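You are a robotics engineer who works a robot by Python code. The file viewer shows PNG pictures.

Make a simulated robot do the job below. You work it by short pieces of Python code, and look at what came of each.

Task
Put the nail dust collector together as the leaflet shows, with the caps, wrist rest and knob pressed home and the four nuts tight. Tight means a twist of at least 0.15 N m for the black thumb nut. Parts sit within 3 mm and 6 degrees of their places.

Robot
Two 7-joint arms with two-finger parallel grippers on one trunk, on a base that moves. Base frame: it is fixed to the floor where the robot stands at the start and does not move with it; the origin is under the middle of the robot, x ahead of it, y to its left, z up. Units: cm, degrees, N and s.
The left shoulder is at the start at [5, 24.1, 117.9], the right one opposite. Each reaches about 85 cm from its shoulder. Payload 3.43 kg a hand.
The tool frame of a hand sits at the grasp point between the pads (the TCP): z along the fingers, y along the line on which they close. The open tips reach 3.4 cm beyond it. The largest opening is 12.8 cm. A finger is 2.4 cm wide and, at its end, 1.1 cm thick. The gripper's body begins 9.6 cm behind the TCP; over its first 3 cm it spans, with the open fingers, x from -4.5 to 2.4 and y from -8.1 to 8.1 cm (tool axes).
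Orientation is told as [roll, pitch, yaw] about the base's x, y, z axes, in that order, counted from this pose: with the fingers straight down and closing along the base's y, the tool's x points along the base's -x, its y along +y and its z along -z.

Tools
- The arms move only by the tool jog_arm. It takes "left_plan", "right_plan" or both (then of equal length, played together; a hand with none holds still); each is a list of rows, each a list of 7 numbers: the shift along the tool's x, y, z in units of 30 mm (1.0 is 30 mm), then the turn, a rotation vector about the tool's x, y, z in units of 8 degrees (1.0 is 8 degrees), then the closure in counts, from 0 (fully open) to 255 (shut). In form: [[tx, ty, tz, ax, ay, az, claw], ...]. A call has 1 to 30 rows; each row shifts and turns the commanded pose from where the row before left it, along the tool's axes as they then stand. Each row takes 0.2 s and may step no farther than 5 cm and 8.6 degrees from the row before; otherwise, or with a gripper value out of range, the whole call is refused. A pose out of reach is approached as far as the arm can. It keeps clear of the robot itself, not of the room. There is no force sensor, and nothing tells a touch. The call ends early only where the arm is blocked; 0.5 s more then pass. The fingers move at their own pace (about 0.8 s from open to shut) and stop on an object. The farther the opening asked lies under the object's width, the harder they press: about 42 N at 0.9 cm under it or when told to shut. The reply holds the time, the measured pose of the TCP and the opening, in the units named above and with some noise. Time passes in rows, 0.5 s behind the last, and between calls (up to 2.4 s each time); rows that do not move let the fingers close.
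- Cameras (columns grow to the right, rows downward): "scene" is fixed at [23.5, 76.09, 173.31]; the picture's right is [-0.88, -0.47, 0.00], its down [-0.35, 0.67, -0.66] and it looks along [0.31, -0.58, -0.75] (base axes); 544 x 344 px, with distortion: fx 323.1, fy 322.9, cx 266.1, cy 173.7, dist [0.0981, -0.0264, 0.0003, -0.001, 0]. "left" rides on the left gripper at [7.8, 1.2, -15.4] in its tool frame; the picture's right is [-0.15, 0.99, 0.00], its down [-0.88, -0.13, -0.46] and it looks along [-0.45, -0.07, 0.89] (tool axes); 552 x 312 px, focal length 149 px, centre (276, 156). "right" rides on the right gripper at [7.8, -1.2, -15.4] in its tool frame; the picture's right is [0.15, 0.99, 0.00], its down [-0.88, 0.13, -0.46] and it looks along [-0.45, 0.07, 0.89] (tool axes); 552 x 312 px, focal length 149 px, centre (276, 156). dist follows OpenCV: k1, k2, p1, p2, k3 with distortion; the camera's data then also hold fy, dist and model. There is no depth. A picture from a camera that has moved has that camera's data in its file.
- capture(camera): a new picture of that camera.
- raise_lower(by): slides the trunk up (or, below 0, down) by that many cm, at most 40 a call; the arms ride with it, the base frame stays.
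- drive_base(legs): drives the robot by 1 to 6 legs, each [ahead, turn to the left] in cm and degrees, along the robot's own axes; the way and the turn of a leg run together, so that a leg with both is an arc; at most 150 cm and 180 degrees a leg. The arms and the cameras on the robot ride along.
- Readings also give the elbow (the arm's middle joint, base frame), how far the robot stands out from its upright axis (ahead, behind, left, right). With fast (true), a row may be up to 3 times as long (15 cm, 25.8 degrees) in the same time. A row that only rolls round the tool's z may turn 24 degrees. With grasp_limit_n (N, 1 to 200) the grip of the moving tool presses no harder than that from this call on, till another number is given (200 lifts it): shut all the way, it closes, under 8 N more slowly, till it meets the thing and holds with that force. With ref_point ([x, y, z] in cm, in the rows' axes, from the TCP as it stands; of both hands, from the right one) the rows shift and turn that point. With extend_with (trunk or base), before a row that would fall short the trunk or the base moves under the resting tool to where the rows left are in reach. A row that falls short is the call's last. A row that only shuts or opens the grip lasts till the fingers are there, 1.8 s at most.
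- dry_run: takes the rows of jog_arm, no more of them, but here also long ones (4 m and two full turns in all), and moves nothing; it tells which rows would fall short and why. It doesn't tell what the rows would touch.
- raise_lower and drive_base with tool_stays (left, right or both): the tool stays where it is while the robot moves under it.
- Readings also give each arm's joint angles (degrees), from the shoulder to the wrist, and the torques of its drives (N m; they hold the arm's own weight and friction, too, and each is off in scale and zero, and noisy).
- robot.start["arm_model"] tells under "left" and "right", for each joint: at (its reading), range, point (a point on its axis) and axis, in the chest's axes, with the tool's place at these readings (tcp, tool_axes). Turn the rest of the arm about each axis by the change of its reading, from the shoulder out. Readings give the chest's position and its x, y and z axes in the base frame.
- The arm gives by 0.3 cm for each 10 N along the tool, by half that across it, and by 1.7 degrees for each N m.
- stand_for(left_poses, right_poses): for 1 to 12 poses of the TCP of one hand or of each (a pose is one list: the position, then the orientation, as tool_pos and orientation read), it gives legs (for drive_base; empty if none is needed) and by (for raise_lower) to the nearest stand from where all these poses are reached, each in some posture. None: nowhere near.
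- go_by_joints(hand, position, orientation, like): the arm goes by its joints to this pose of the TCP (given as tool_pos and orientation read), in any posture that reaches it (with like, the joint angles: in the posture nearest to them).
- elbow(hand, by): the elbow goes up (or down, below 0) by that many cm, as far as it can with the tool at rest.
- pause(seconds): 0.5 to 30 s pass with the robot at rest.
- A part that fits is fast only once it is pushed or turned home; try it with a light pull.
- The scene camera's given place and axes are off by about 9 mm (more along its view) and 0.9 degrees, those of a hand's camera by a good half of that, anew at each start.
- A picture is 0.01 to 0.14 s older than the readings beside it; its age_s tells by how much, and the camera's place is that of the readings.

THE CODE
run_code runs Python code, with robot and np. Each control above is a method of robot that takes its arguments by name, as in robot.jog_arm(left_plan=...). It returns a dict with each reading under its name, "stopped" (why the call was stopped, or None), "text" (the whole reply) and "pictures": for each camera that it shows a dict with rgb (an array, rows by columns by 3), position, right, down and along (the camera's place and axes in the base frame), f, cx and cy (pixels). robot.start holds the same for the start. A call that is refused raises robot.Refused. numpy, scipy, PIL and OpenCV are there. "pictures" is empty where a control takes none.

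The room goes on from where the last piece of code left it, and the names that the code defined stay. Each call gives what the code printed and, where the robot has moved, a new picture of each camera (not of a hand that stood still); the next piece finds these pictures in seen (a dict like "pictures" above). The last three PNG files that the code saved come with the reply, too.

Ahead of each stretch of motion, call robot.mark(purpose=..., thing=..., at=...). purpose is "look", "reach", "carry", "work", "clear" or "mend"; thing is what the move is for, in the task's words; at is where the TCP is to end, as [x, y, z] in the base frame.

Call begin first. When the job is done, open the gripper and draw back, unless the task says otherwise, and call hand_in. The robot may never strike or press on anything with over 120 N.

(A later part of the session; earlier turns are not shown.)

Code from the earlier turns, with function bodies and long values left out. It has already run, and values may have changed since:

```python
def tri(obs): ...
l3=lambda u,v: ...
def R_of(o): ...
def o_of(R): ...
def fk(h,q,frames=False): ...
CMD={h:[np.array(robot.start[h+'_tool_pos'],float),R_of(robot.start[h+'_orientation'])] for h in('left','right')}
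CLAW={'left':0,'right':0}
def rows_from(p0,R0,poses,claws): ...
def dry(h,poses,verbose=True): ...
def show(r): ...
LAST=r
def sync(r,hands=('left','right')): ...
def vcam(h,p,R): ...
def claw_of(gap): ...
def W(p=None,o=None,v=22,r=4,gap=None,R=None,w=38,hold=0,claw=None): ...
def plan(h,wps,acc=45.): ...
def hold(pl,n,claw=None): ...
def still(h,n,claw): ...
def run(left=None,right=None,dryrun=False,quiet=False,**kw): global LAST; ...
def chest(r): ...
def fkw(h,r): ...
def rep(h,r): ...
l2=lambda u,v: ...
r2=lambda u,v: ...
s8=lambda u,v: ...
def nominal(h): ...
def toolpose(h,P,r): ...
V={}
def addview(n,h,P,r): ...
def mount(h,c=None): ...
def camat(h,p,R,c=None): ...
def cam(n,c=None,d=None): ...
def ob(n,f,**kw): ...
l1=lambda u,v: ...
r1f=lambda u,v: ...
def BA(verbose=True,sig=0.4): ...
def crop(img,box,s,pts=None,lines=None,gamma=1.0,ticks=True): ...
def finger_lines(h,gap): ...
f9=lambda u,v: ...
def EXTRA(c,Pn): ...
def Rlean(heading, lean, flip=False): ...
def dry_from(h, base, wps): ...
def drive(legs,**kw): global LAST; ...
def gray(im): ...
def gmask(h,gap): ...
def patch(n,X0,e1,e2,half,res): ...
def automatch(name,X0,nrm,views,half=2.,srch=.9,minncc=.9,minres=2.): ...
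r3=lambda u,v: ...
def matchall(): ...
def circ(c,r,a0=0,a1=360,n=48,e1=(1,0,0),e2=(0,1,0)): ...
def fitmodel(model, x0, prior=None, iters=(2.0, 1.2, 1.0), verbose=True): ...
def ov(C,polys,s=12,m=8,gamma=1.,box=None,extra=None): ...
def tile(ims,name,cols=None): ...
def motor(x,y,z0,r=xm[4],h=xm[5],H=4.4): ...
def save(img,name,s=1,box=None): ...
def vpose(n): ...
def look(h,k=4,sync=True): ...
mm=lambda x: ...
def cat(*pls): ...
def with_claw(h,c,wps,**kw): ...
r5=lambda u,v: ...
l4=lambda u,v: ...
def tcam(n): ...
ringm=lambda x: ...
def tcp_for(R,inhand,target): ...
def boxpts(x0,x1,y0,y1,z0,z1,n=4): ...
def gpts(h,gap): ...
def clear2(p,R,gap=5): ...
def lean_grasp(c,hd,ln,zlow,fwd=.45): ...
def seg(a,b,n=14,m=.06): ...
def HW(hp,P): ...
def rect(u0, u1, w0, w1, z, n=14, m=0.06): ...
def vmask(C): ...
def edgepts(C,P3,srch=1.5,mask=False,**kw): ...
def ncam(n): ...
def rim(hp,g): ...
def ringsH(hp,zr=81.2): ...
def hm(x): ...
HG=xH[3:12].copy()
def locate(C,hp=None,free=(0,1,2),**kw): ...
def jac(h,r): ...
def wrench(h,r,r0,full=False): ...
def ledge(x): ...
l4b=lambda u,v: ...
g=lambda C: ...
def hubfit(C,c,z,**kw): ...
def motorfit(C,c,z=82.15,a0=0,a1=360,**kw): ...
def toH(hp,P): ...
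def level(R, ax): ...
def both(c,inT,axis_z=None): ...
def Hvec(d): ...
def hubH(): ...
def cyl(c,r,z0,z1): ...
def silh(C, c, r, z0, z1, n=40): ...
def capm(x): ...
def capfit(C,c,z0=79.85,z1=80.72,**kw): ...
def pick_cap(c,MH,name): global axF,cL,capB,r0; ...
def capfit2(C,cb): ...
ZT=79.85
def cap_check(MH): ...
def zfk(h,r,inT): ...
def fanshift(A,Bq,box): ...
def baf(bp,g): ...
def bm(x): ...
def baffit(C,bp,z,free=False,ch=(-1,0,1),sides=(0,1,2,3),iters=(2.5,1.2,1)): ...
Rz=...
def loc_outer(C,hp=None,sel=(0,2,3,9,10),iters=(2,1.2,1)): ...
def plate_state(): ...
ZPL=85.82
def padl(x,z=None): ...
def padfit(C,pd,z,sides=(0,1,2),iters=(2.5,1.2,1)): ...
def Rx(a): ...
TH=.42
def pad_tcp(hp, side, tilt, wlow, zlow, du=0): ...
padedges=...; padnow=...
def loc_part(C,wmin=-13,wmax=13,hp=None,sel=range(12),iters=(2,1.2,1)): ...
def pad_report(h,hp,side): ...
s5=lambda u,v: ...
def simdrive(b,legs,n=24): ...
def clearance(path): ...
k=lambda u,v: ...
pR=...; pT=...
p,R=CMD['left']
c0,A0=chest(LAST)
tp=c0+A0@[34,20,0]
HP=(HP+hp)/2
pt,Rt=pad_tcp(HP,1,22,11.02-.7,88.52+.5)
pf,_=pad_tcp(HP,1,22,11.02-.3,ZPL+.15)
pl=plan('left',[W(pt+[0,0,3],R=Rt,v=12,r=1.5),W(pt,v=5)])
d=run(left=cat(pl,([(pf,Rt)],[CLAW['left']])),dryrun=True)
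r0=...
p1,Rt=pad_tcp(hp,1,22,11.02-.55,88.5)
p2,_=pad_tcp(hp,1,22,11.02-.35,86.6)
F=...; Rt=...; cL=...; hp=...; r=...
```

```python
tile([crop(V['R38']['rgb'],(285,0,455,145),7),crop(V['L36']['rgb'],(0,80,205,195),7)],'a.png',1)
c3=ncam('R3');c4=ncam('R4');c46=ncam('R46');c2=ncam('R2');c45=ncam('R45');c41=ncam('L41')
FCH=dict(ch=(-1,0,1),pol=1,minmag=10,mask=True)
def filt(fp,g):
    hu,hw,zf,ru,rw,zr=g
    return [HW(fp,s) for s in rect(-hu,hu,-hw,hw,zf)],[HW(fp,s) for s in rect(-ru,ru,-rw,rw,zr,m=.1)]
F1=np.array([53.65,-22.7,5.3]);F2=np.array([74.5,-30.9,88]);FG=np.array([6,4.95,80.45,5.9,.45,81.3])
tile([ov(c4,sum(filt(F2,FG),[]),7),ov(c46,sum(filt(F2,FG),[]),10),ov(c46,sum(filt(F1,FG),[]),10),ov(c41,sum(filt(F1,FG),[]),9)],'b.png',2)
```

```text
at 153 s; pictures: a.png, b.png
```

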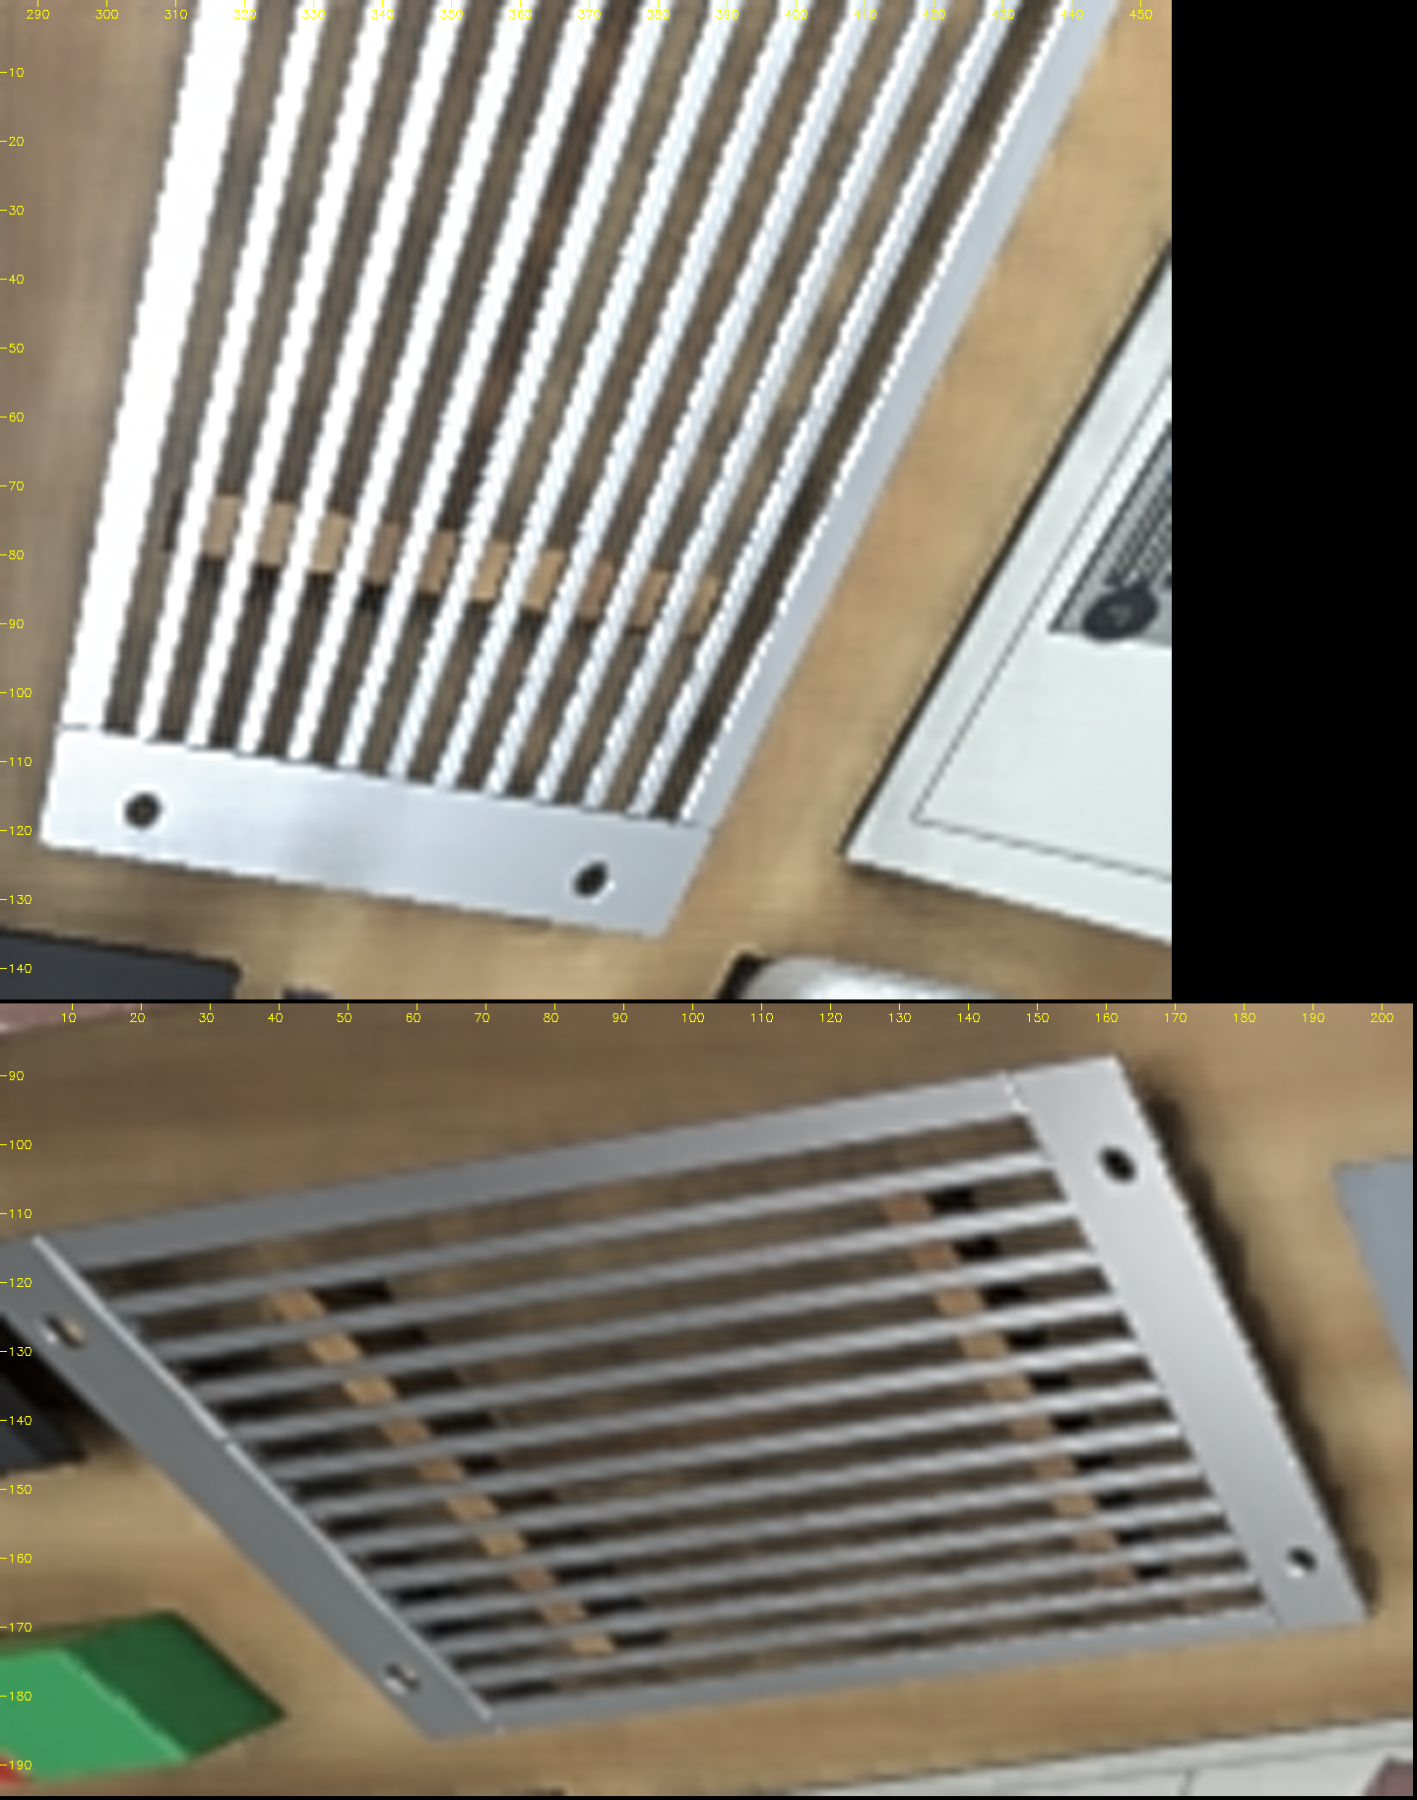

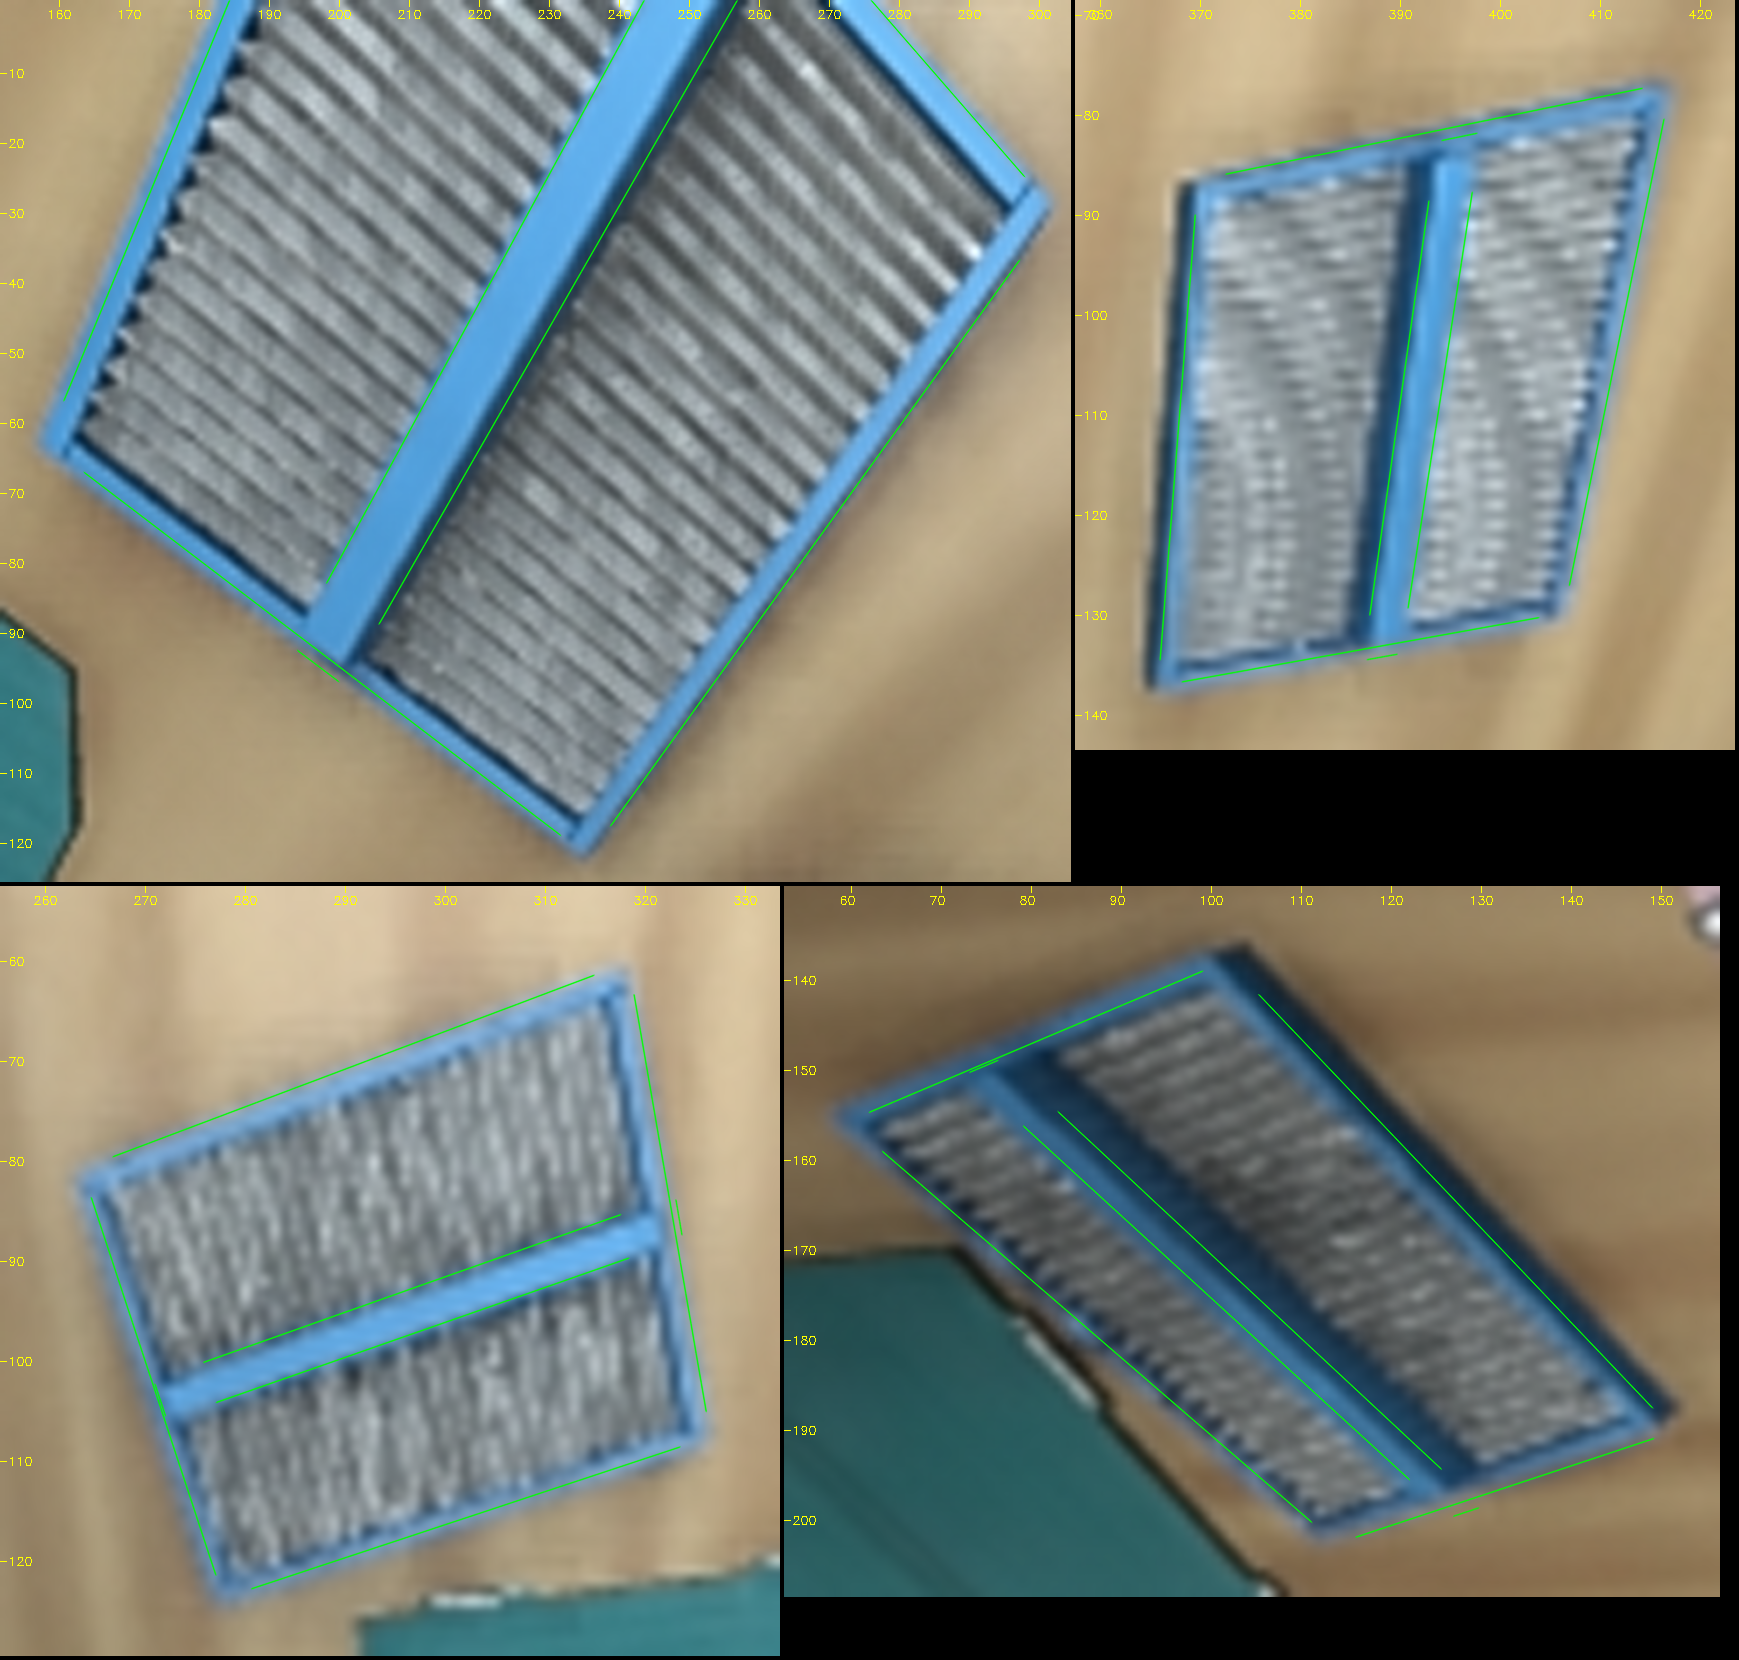

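```python
def visible_top(C,hp,hu,hw,z):
    # sides of a flat box whose top edge is the outline seen from C (the side face is turned away)
    q=toH(hp,C['position']);return [q[1]>-hw,q[0]<hu,q[1]<hw,q[0]>-hu]
gv=[ncam(n) for n in('R38','R40','L36','L2','R2','R5','L7','R37','L50','L54')]
GCH=dict(ch=(-1,0,1),pol=1,mask=True,minmag=8)
def occl(C,P):  # hidden behind the housing?
    o=np.array(C['position']);t=(88.52-o[2])/(P[:,2]-o[2]);Q=o+(P-o)*t[:,None];q=np.array([toH(HP,a) for a in Q]);return (q[:,0]>-7.2)&(q[:,0]<13.2)&(np.abs(q[:,1])<13.4)
G0=[76.2,7.95,-6.4,6.3,12.75,81.4,4.5,11.9,81.05]
sel=[]
for C in gv:
    vis=visible_top(C,G0[:3],G0[3],G0[4],G0[5])
    for i,s in enumerate(rect(-G0[3],G0[3],-G0[4],G0[4],G0[5],n=20)):
        k_=~occl(C,HW(G0[:3],s))
        if k_.sum()>3: sel.append((C,i,k_,vis[i]))
def gm(x):
    o=[(C,HW(x[:3],rect(-x[3],x[3],-x[4],x[4],x[5] if v else x[8],n=20)[i])[k_],dict(pol=1,mask=True,minmag=8) if C['name'] in('R38','R40','R37','L2','R2') else GCH) for C,i,k_,v in sel]
    return o
xg=fitmodel(gm,G0,prior=[1,1,1,1,1,1,.01,.01,.3],iters=(2.5,1.5,1))
for n in('R38','R40','L36','L2','R37'):
    x=fitmodel(lambda x:[m for m in gm([*x[:5],xg[5],0,0,xg[8]]) if m[0]['name']==n],xg[:5],prior=[1,1,1,1,1],iters=(1.5,1),verbose=False);print(n,x)
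fv=[(c4,0),(c3,0),(c46,0),(c46,1),(c41,1),(c2,0),(c2,1)]
def fm(x):
    o=[]
    for C,k_ in fv:
        fp=x[3*k_:3*k_+3];fr,rb=filt(fp,x[6:12]);vis=visible_top(C,fp,6,5,80)
        o+=[(C,s,FCH) if v else (C,s,dict(pol=1,minmag=10,mask=True)) for s,v in zip(fr,vis)]
        q=toH(fp,C['position'])
        o+=[(C,rb[0],FCH if q[1]>-.4 else dict(pol=1,minmag=10,mask=True)),(C,rb[2],FCH if q[1]<.4 else dict(pol=1,minmag=10,mask=True))]
    return o
xf_=fitmodel(fm,[74.35,-30.9,88,53.55,-22.7,5.3,6,4.98,80.5,5.9,.42,81.35],prior=[1]*9+[.01,1,1],iters=(2.5,1.5,1))
```

```text
fit [76.029, 7.886, -6.328, 6.392, 12.779, 81.342, 4.5, 11.9, 81.29] med res 0.21 n 569
R38 [76.06  7.85 -6.23  6.39 12.81]
R40 [75.99  7.91 -6.21  6.38 12.76]
L36 [75.99  7.91 -6.32  6.38 12.77]
L2 [76.06  7.85 -6.3   6.37 12.78]
R37 [75.96  7.92 -6.22  6.38 12.81]
fit [74.429, -30.937, 88.271, 53.493, -22.787, 5.233, 6.037, 4.954, 80.609, 5.9, 0.385, 81.463] med res 0.20 n 545
at 153 s; pictures: none, as the robot has not moved
```

```python
F2=xf_[:3].copy();F1=xf_[3:6].copy();FG=xf_[6:12].copy();FG[:2]=[6.0,4.97];GP=xg[:3].copy()
p,R=CMD['left']
robot.mark(purpose='reach',thing='first filter (the left hand draws back from the pad)',at=[F2[0],F2[1],84.15])
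pl=plan('left',[W(p+[0,0,6],v=12,r=4),W([70,37,99],[0,0,0],gap=8)])
pr=plan('right',[W([F2[0],F2[1],93],[0,0,F2[2]-180],v=20,r=4,gap=3.2),W([F2[0],F2[1],86.5],v=9)])
d=run(left=pl,right=pr,dryrun=True)
if 'every row' in d['text']:
    r=run(left=pl,right=pr);cL=look('left');cR=look('right')
    def filfit(C,fp,dz=0,iters=(2.5,1.2,1),ch=None):
        g_=FG+[0,0,dz,0,0,dz];vis=visible_top(C,fp,6,5,80)
        F_=FCH if ch is None else dict(FCH,ch=ch)
        return fitmodel(lambda x:[(C,s,F_) if v else (C,s,dict(pol=1,minmag=10,mask=True)) for s,v in zip(filt(x,g_)[0],vis)],fp,iters=iters)
    x=filfit(cR,F2);save(ov(cR,sum(filt(x,FG),[]),7),'a.png')
    PL=HW(HP,[0,5.86,0]);PR=HW(HP,[0,-5.86,0])
    run(right=plan('right',[W([F2[0],F2[1],96]),W([PL[0],PL[1],96],[0,0,-6.35]),W([PL[0],PL[1],90.5])]),dryrun=True)
```

```text
16 rows; every row is in reach
left t 156.3 cmd [70. 37. 99.] [ 0.  0. -0.] | meas-cmd [ 0.02  0.   -0.02] [0.3, 0.2, 0.1] | fk-cmd [ 0.16 -0.09  0.03] [0.2 0.2 0.1] gap 8.0
   q [96.9, 67.2, -90.3, 96.3, 93.3, -96.0, 38.5] tq [11.54, -0.47, 6.81, 0.25, -0.04, -0.07, 0.03] elbow [45.53, 53.63, 119.26] chest [18.82, 5.55, 117.86]
right t 156.3 cmd [ 74.43 -30.94  86.5 ] [  0.    0.  -91.7] | meas-cmd [-0.12  0.25 -0.02] [-0.1, -0.2, -91.8] | fk-cmd [ 0.01  0.1  -0.04] [  0.   -0.1 -91.8] gap 3.22
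   q [85.9, 28.9, -98.8, 53.3, -86.5, 79.2, -73.0] tq [16.88, 0.8, 5.09, -0.31, -0.01, 0.09, 0.07] elbow [45.4, -36.73, 115.74] chest [18.82, 5.55, 117.86]
view L55
view R47
fit [74.366, -30.958, 88.209] med res 0.10 n 32
18 rows; every row is in reach
at 156 s; pictures: scene, right, left, a.png
```

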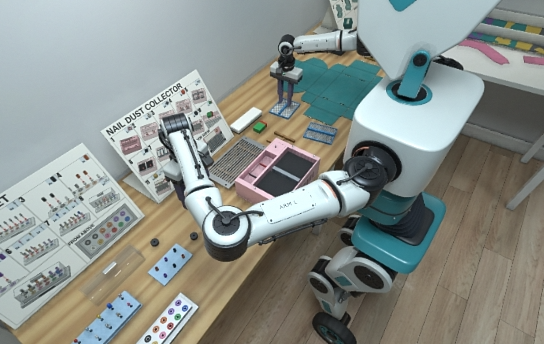

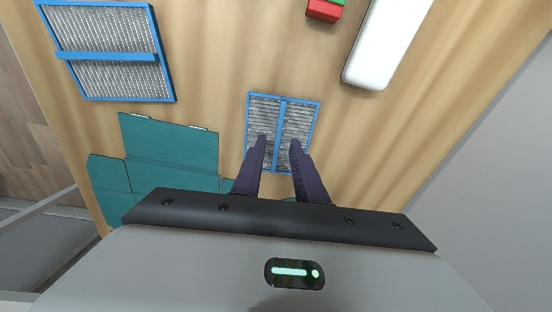

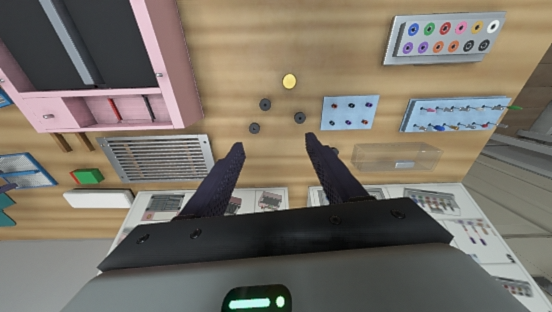

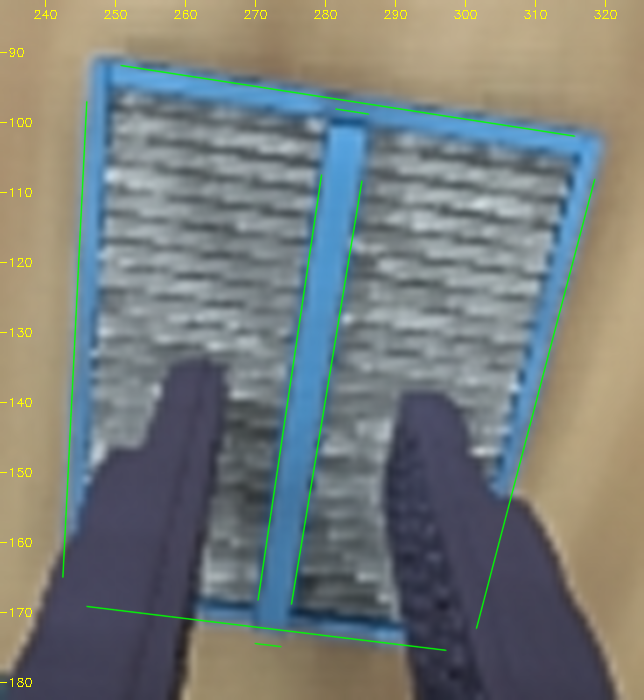

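```python
def filfit(C,fp,dz=0,iters=(2.5,1.2,1),ch=(-1,0,1),sides=(0,1,2,3)):
    vis=visible_top(C,fp,6,5,80)
    return fitmodel(lambda x:[(C,HW(x,rect(-6,6,-4.97,4.97,(FG[2] if v else ZT)+dz,n=20)[i]),dict(FCH,ch=ch)) for i,v in enumerate(vis) if i in sides],fp,iters=iters)
def pick_filter(fp,yaw_off,side,name):
    global cR,fT,fR,r0
    r0=LAST
    r=run(right=plan('right',[W([fp[0],fp[1],84.2],[0,0,fp[2]+yaw_off],v=4)]));print('force',wrench('right',r,r0));cR=look('right')
    x=filfit(cR,fp);p,R=CMD['right'];o=R.T@(np.array([x[0],x[1],FG[2]])-p);print('filter in tool',o,x[2]+yaw_off-o_of(R)[2])
    if abs(o[0])>.6 or abs(o[1])>.6 or abs(o[2]-3.6)>.25: return False
    pg=np.array([x[0],x[1],84.2]);Rg=R_of([0,0,x[2]+yaw_off])
    r=run(right=([(pg,Rg)]*3,[claw_of(2),claw_of(1),claw_of(.15)]));cR=look('right');p,R=CMD['right']
    x=filfit(cR,x,iters=(1.5,1));fT=R.T@(np.array([x[0],x[1],ZT])-p);fR=R.T@Rz(x[2]+yaw_off);print(fT)
    if not .45<r['right_finger_gap']<1.0: return False
    Rg=Rz(HP[2])@fR.T;pt=tcp_for(Rg,fT,HW(HP,[0,side*5.86,88.52+.6]))
    robot.mark(purpose='carry',thing=name,at=[pt[0],pt[1],90.6])
    pr=plan('right',[W(p+[0,0,12.5],v=12,r=3),W([pt[0],pt[1],96.5],R=Rg,v=18,r=1.5),W(pt,v=5)])
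    d=run(right=pr,dryrun=True)
    if 'every row' not in d['text']: return False
    r0=run(right=hold(pr,1));cR=look('right');return True
def filter_state(side):
    p,R=CMD['right'];c=p+R@fT;Rb=R@fR;th=np.degrees(np.arctan2(Rb[1,0],Rb[0,0]))
    x=filfit(cR,[c[0],c[1],th],c[2]-ZT,iters=(1.5,1),ch=(-1,.3,.7))
    hp=loc_outer(cR,sel=(0,1,2,3,8,9,10,11)+((4,) if side>0 else (6,)))
    print('bottom z',c[2].round(2),'tilt',np.degrees(Rb[:2,2]),'held',toH(hp,c),round(th-hp[2],2),'seen',toH(hp,x),round(x[2]-hp[2],2));return c,th,x,hp
x=filfit(cR,F2)
if pick_filter(x,-180,1,'first filter'):
    c,th,x,hp=filter_state(1)
    save(ov(cR,filt(x,FG+np.array([0,0,1,0,0,1])*(c[2]-ZT))[0],6,box=(120,50,370,215),extra=[q for q,o in rim(hp,HG)]),'a.png')
```

```text
fit [74.369, -30.929, 88.249] med res 0.09 n 49
right t 158.0 cmd [ 74.37 -30.93  84.2 ] [  0.    0.  -91.8] | meas-cmd [ 0.04 -0.08  0.03] [-0.1, -0.1, -91.8] | fk-cmd [ 0.03 -0.15  0.01] [  0.1   0.  -91.8] gap 3.18
   q [83.6, 28.3, -99.0, 51.5, -86.9, 77.0, -74.1] tq [15.6, 1.31, 4.56, -0.34, -0.14, 0.2, 0.1] elbow [45.57, -35.99, 114.43] chest [18.81, 5.56, 117.86]
force [0.33 0.6  2.05]
view R48
fit [74.432, -30.994, 88.241] med res 0.09 n 47
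filter in tool [0.09 0.02 3.6 ] 0.05366746645253784
right t 158.9 cmd [ 74.43 -30.99  84.2 ] [  0.    0.  -91.8] | meas-cmd [-0.   -0.01  0.04] [-0.1, -0.1, -91.8] | fk-cmd [-0.06 -0.07 -0.06] [ -0.1  -0.  -91.9] gap 0.67
   q [83.5, 28.1, -99.0, 51.2, -86.9, 77.1, -74.1] tq [15.32, 0.5, 4.57, -0.07, 0.06, -0.19, 0.09] elbow [45.47, -36.3, 114.23] chest [18.79, 5.56, 117.86]
view R49
fit [74.416, -30.98, 88.211] med res 0.10 n 48
[0.1  0.01 4.34]
24 rows; every row is in reach
right t 165.0 cmd [54.45 16.22 93.46] [-0.1 -0.  -6.4] | meas-cmd [0.03 0.16 0.03] [0.3, 0.0, -6.3] | fk-cmd [ 0.01  0.12 -0.03] [ 0.3  0.  -6.3] gap 0.67
   q [92.9, -15.6, -94.0, 79.9, -86.4, 85.5, -87.6] tq [11.59, 1.28, 6.44, -0.08, -0.07, -0.01, 0.13] elbow [50.23, -13.73, 119.37] chest [18.79, 5.65, 117.76]
view R50
fit [54.342, 16.421, -6.26] med res 0.11 n 48
housing shift [-0.01  0.06  0.12]
bottom z 89.17 tilt [ 0.02 -0.39] held [0.03 5.99] -0.03 seen [-0.    5.98] -0.03
at 165 s; pictures: scene, right, a.png
```

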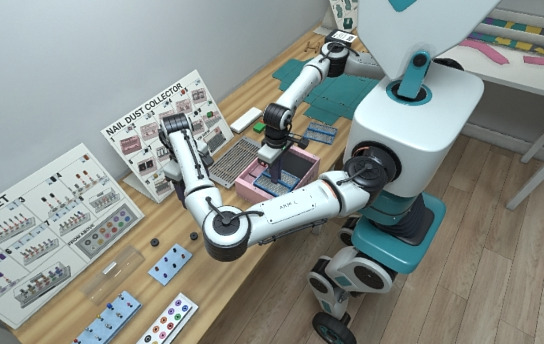

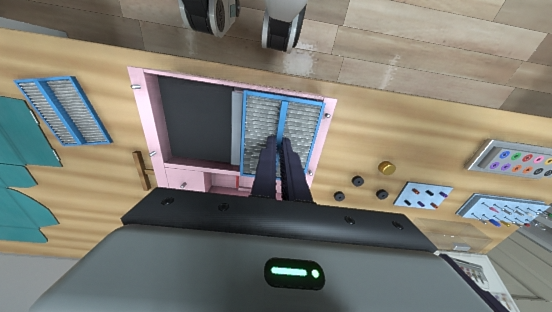

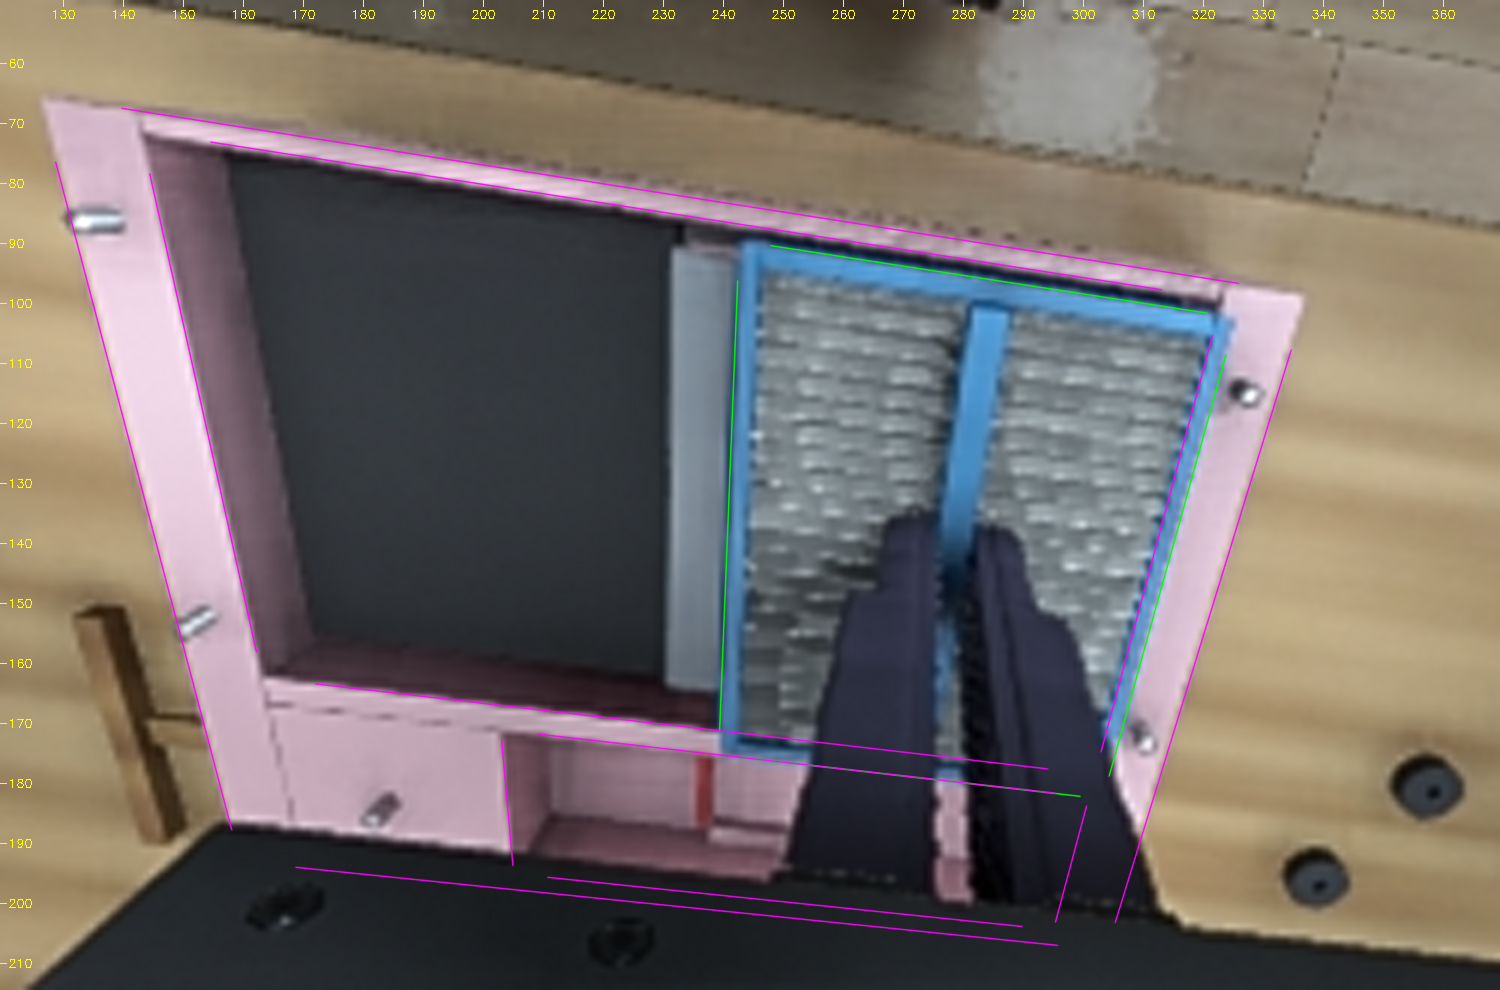

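```python
def set_filter(side,c,th,x,hp):
    global cR
    Rg=Rz(hp[2])@fR.T;d=Hvec(np.array([.03,side*5.86])-(toH(hp,c)+toH(hp,x))/2)
    pa=tcp_for(Rg,fT,c+d);off=c-zfk('right',r0,fT)
    r=run(right=plan('right',[W(pa+[0,0,88.7-c[2]],R=Rg,v=2,r=0),W(pa+[0,0,88.15-c[2]],v=2)]));F=wrench('right',r,r0);z=zfk('right',r,fT)+off;print('force',F,z)
    if F[2]>4.5 or z[2]>88.4: cR=look('right',sync=False);return False
    r=run(right=plan('right',[W(pa+[0,0,87.55-c[2]],v=2)]));F=wrench('right',r,r0);z=zfk('right',r,fT)+off;print('force',F,z)
    if F[2]>4.5 or z[2]>87.8: cR=look('right',sync=False);return False
    r=run(right=plan('right',[W(pa+[0,0,86.15-c[2]],v=2.5)]));F=wrench('right',r,r0);z=zfk('right',r,fT)+off;print('force',F,z)
    cR=look('right',sync=False);return z[2]<86.45
ok=set_filter(1,c,th,x,hp);print(ok)
save(crop(cR['rgb'],(200,70,370,215),6),'a.png')
```

```text
right t 165.9 cmd [54.47 16.29 92.49] [-0.1 -0.  -6.3] | meas-cmd [ 0.04 -0.11 -0.03] [0.0, -0.3, -6.3] | fk-cmd [-0.05 -0.02 -0.07] [-0.  -0.3 -6.3] gap 0.67
   q [92.2, -15.8, -95.2, 80.0, -87.2, 84.7, -87.3] tq [11.4, 1.08, 6.65, -0.36, -0.08, 0.03, 0.07] elbow [50.68, -13.52, 118.8] chest [18.79, 5.64, 117.76]
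force [-0.01 -0.   -0.08] [54.36 16.32 88.16]
right t 166.6 cmd [54.47 16.29 91.89] [-0.1 -0.  -6.3] | meas-cmd [-0.25 -0.07  0.01] [0.0, -0.3, -6.4] | fk-cmd [-0.18 -0.01 -0.04] [-0.1 -0.4 -6.2] gap 0.67
   q [91.7, -15.9, -95.8, 80.2, -87.7, 84.2, -87.0] tq [11.25, 0.87, 6.62, -0.21, 0.05, 0.09, 0.03] elbow [50.3, -13.3, 118.45] chest [18.79, 5.63, 117.76]
force [ 0.57  0.19 -0.06] [54.23 16.33 87.58]
right t 167.7 cmd [54.47 16.29 90.49] [-0.1 -0.  -6.3] | meas-cmd [-0.04 -0.14  0.4 ] [-0.1, -0.1, -6.3] | fk-cmd [-0.1 -0.1  0.4] [-0.1 -0.1 -6.3] gap 0.67
   q [90.6, -16.1, -96.7, 79.4, -88.2, 83.5, -87.5] tq [9.31, -1.13, 3.63, -0.24, -0.01, -0.37, 0.1] elbow [50.63, -13.2, 117.86] chest [18.74, 5.52, 117.79]
force [ 0.24 -1.84  9.25] [54.29 16.24 86.63]
view R51
False
at 168 s; pictures: scene, right, a.png
```

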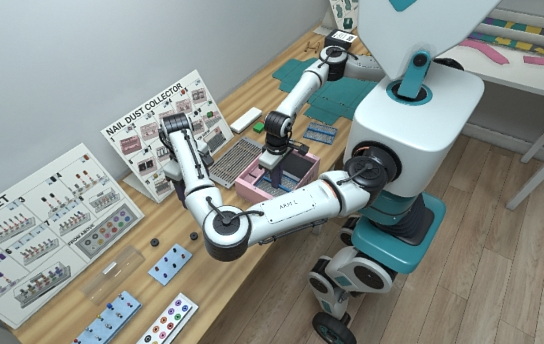

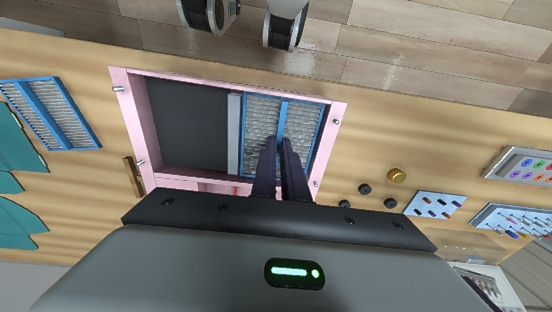

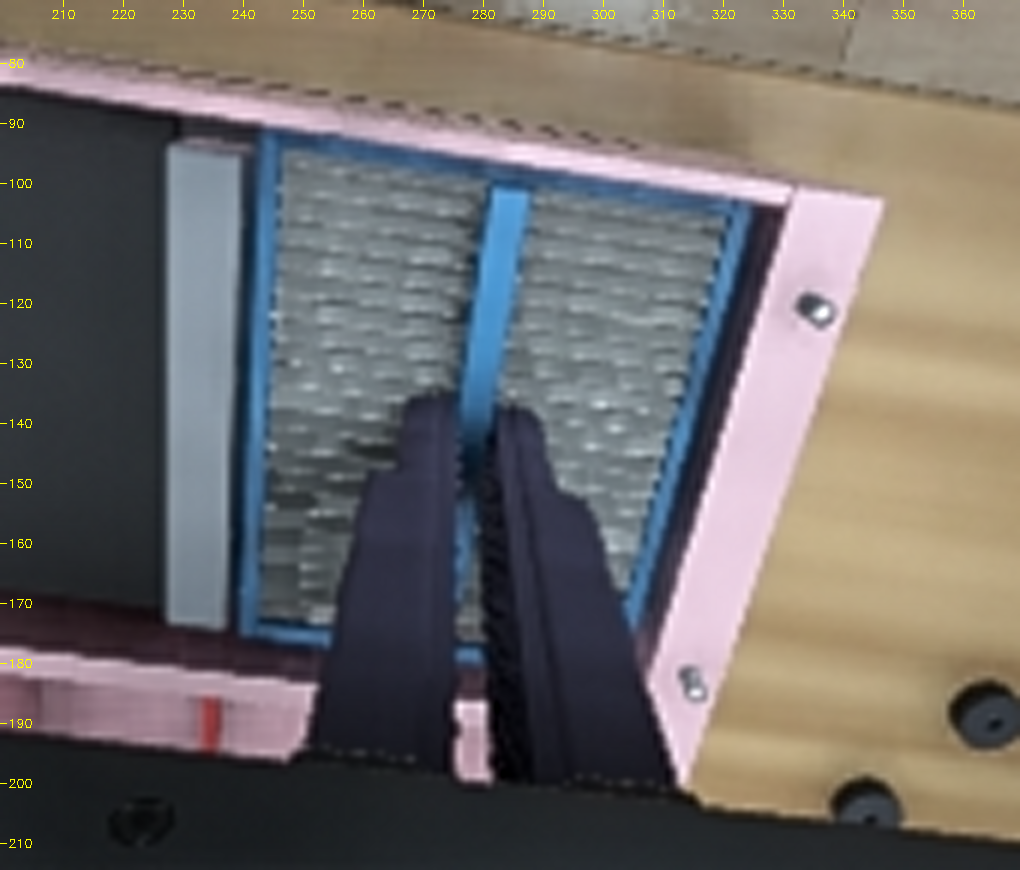

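```python
c54=ncam('L54');c51=ncam('R51');c44=ncam('R44');c50=ncam('R50');c47=ncam('L46')
hp54=loc_part(c54,wmax=0)
def flatpad(hp,s,z): return [HW(hp,q) for q in rect(-6,6,s*5.86-4.98,s*5.86+4.98,z)]
tile([ov(c54,flatpad(hp54,1,86.24),10,box=(222,105,335,210),gamma=.45),crop(c54['rgb'],(145,0,215,65),10,gamma=.7),crop(V['L46']['rgb'],(418,66,446,102),20,gamma=.4),ov(c51,flatpad(HP,-1,86.24),7,box=(118,65,240,185),gamma=.45)],'a.png',2)
```

```text
housing shift [-0.02 -0.    0.02]
at 168 s; pictures: a.png
```

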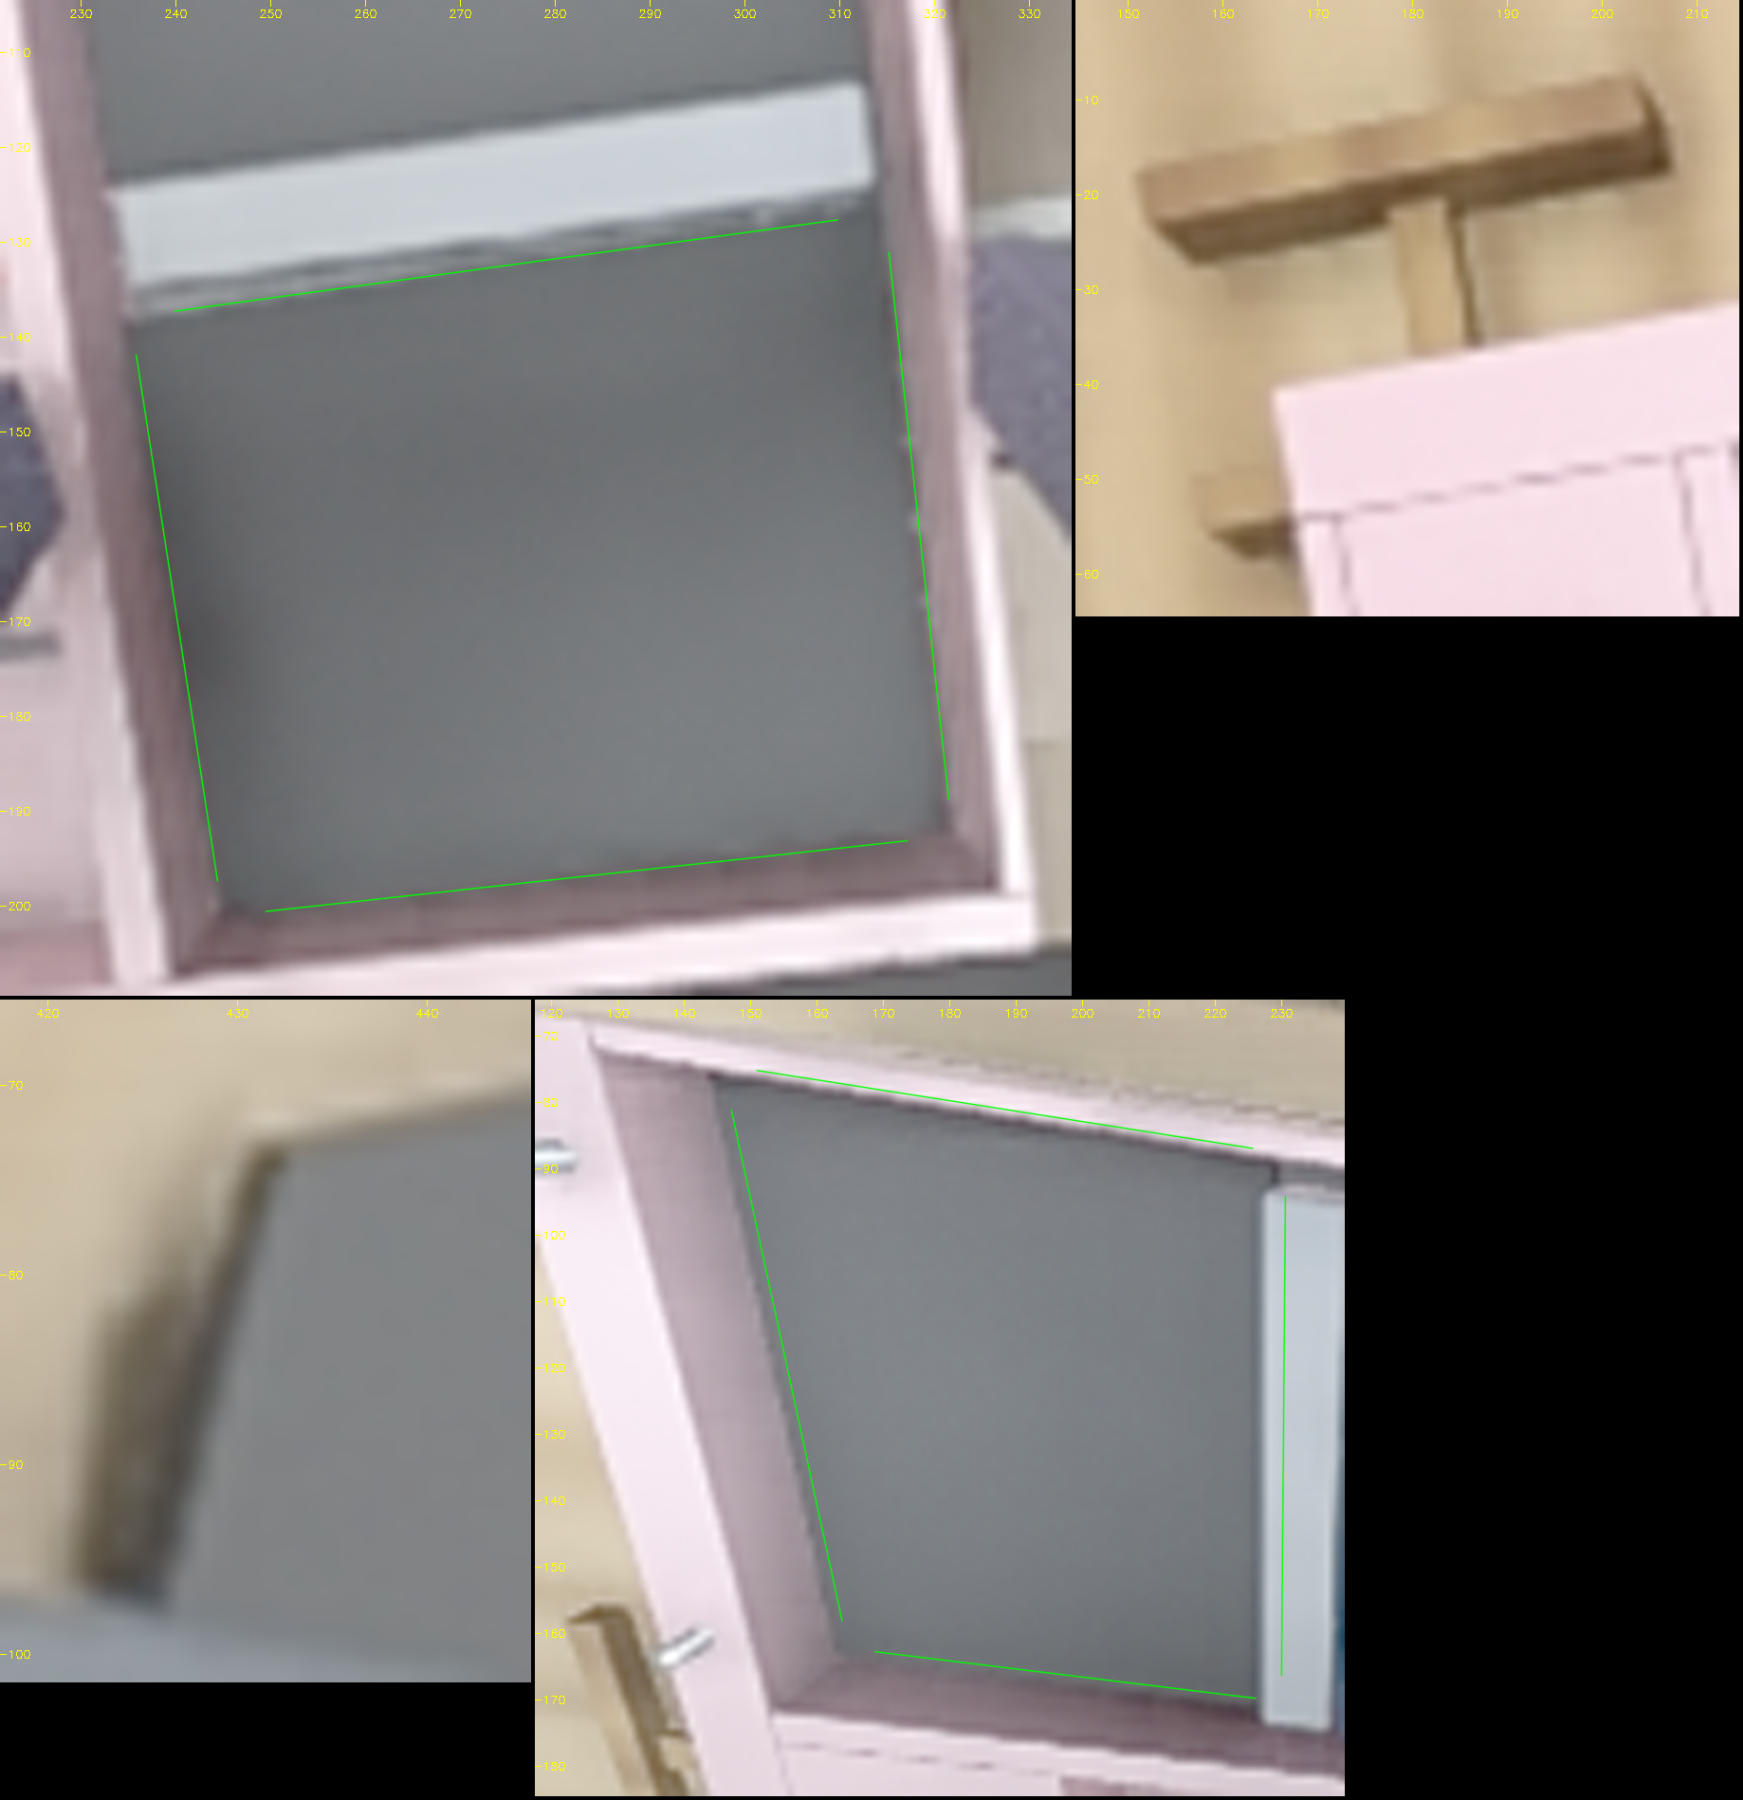

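```python
def padH(hp,x):
    # x: u,w centre, z, slope along w, slope along u
    o=[]
    for q in rect(-6,6,-4.98,4.98,0,n=20,m=.08):
        P=q+[x[0],x[1],x[2]];P[:,2]+=x[3]*q[:,1]+x[4]*q[:,0];o.append(HW(hp,P))
    return o
def seen_in(C,hp,P):
    o=np.array(C['position']);ok=np.ones(len(P),bool)
    t=(88.52-o[2])/(P[:,2]-o[2]);q=np.array([toH(hp,a) for a in o+(P-o)*t[:,None]]);ok&=(np.abs(q[:,0])<5.9)&(np.abs(q[:,1])<10.75)
    for z in(87.95,87.2):
        t=(z-o[2])/(P[:,2]-o[2]);q=np.array([toH(hp,a) for a in o+(P-o)*t[:,None]]);ok&=np.abs(q[:,1])>.9
    return ok
def fitpad(names,x0):
    S=[]
    for n in names:
        C=ncam(n);hp=loc_outer(C,sel=(0,1,2,3,8,9,10,11))
        for i,P in enumerate(padH(hp,x0)):
            k_=seen_in(C,hp,P)
            if k_.sum()>4 and not((i==2 and x0[1]<0) or (i==0 and x0[1]>0)): S.append((C,hp,i,k_))
    print([(s[0]['name'],s[2]) for s in S])
    return fitmodel(lambda x:[(C,padH(hp,x)[i][k_],dict(ch=(1,-.8,0),pol=-1,minmag=2,mask=True)) for C,hp,i,k_ in S],x0,prior=[.15,.12,1,.1,.1],iters=(2.5,1.5,1.2))
fitpad(['R44','R50','R51','L51','L54','L45','L55','L50'],[0,-5.86,86.4,0,0])
fitpad(['L54','L55'],[0,5.86,86.4,0,0])
print('stand top',tri([(c54,(151,17.5)),(ncam('R45'),(308.5,95.5))]))
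c55=ncam('L55')
tile([ov(c55,flatpad(HP,-1,86.5)+flatpad(HP,1,86.5),8,box=(0,0,180,105),gamma=.5),crop(V['R45']['rgb'],(260,45,325,100),10)],'a.png',1)
```

```text
housing shift [-0.11 -0.09  0.16]
housing shift [-0.02  0.05  0.19]
housing shift [ 0.09 -0.03  0.02]
housing shift [ 0.03  0.01 -0.17]
housing shift [-0.02  0.01 -0.05]
housing shift [-0.02 -0.02  0.14]
housing shift [ 0.01 -0.06  0.11]
housing shift [-0.01 -0.02 -0.09]
[('R44', 0), ('R44', 1), ('R44', 3), ('R50', 0), ('R50', 1), ('R51', 0), ('R51', 1), ('L51', 0), ('L51', 1), ('L51', 3), ('L54', 0), ('L54', 1), ('L54', 3), ('L45', 0), ('L45', 1), ('L55', 0), ('L55', 3), ('L50', 0), ('L50', 1), ('L50', 3)]
fit [-0.023, -6.021, 86.489, 0.022, 0.006] med res 0.19 n 319
housing shift [-0.02  0.01 -0.05]
housing shift [ 0.01 -0.06  0.11]
[('L54', 1), ('L54', 2), ('L54', 3), ('L55', 3)]
fit [-0.038, 5.907, 86.498, -0.035, 0.039] med res 0.18 n 65
stand top (array([ 70.69, -14.55,  80.8 ]), [array([ 0.1, -0.1]), array([ 0.1, -0. ])])
at 168 s; pictures: a.png
```

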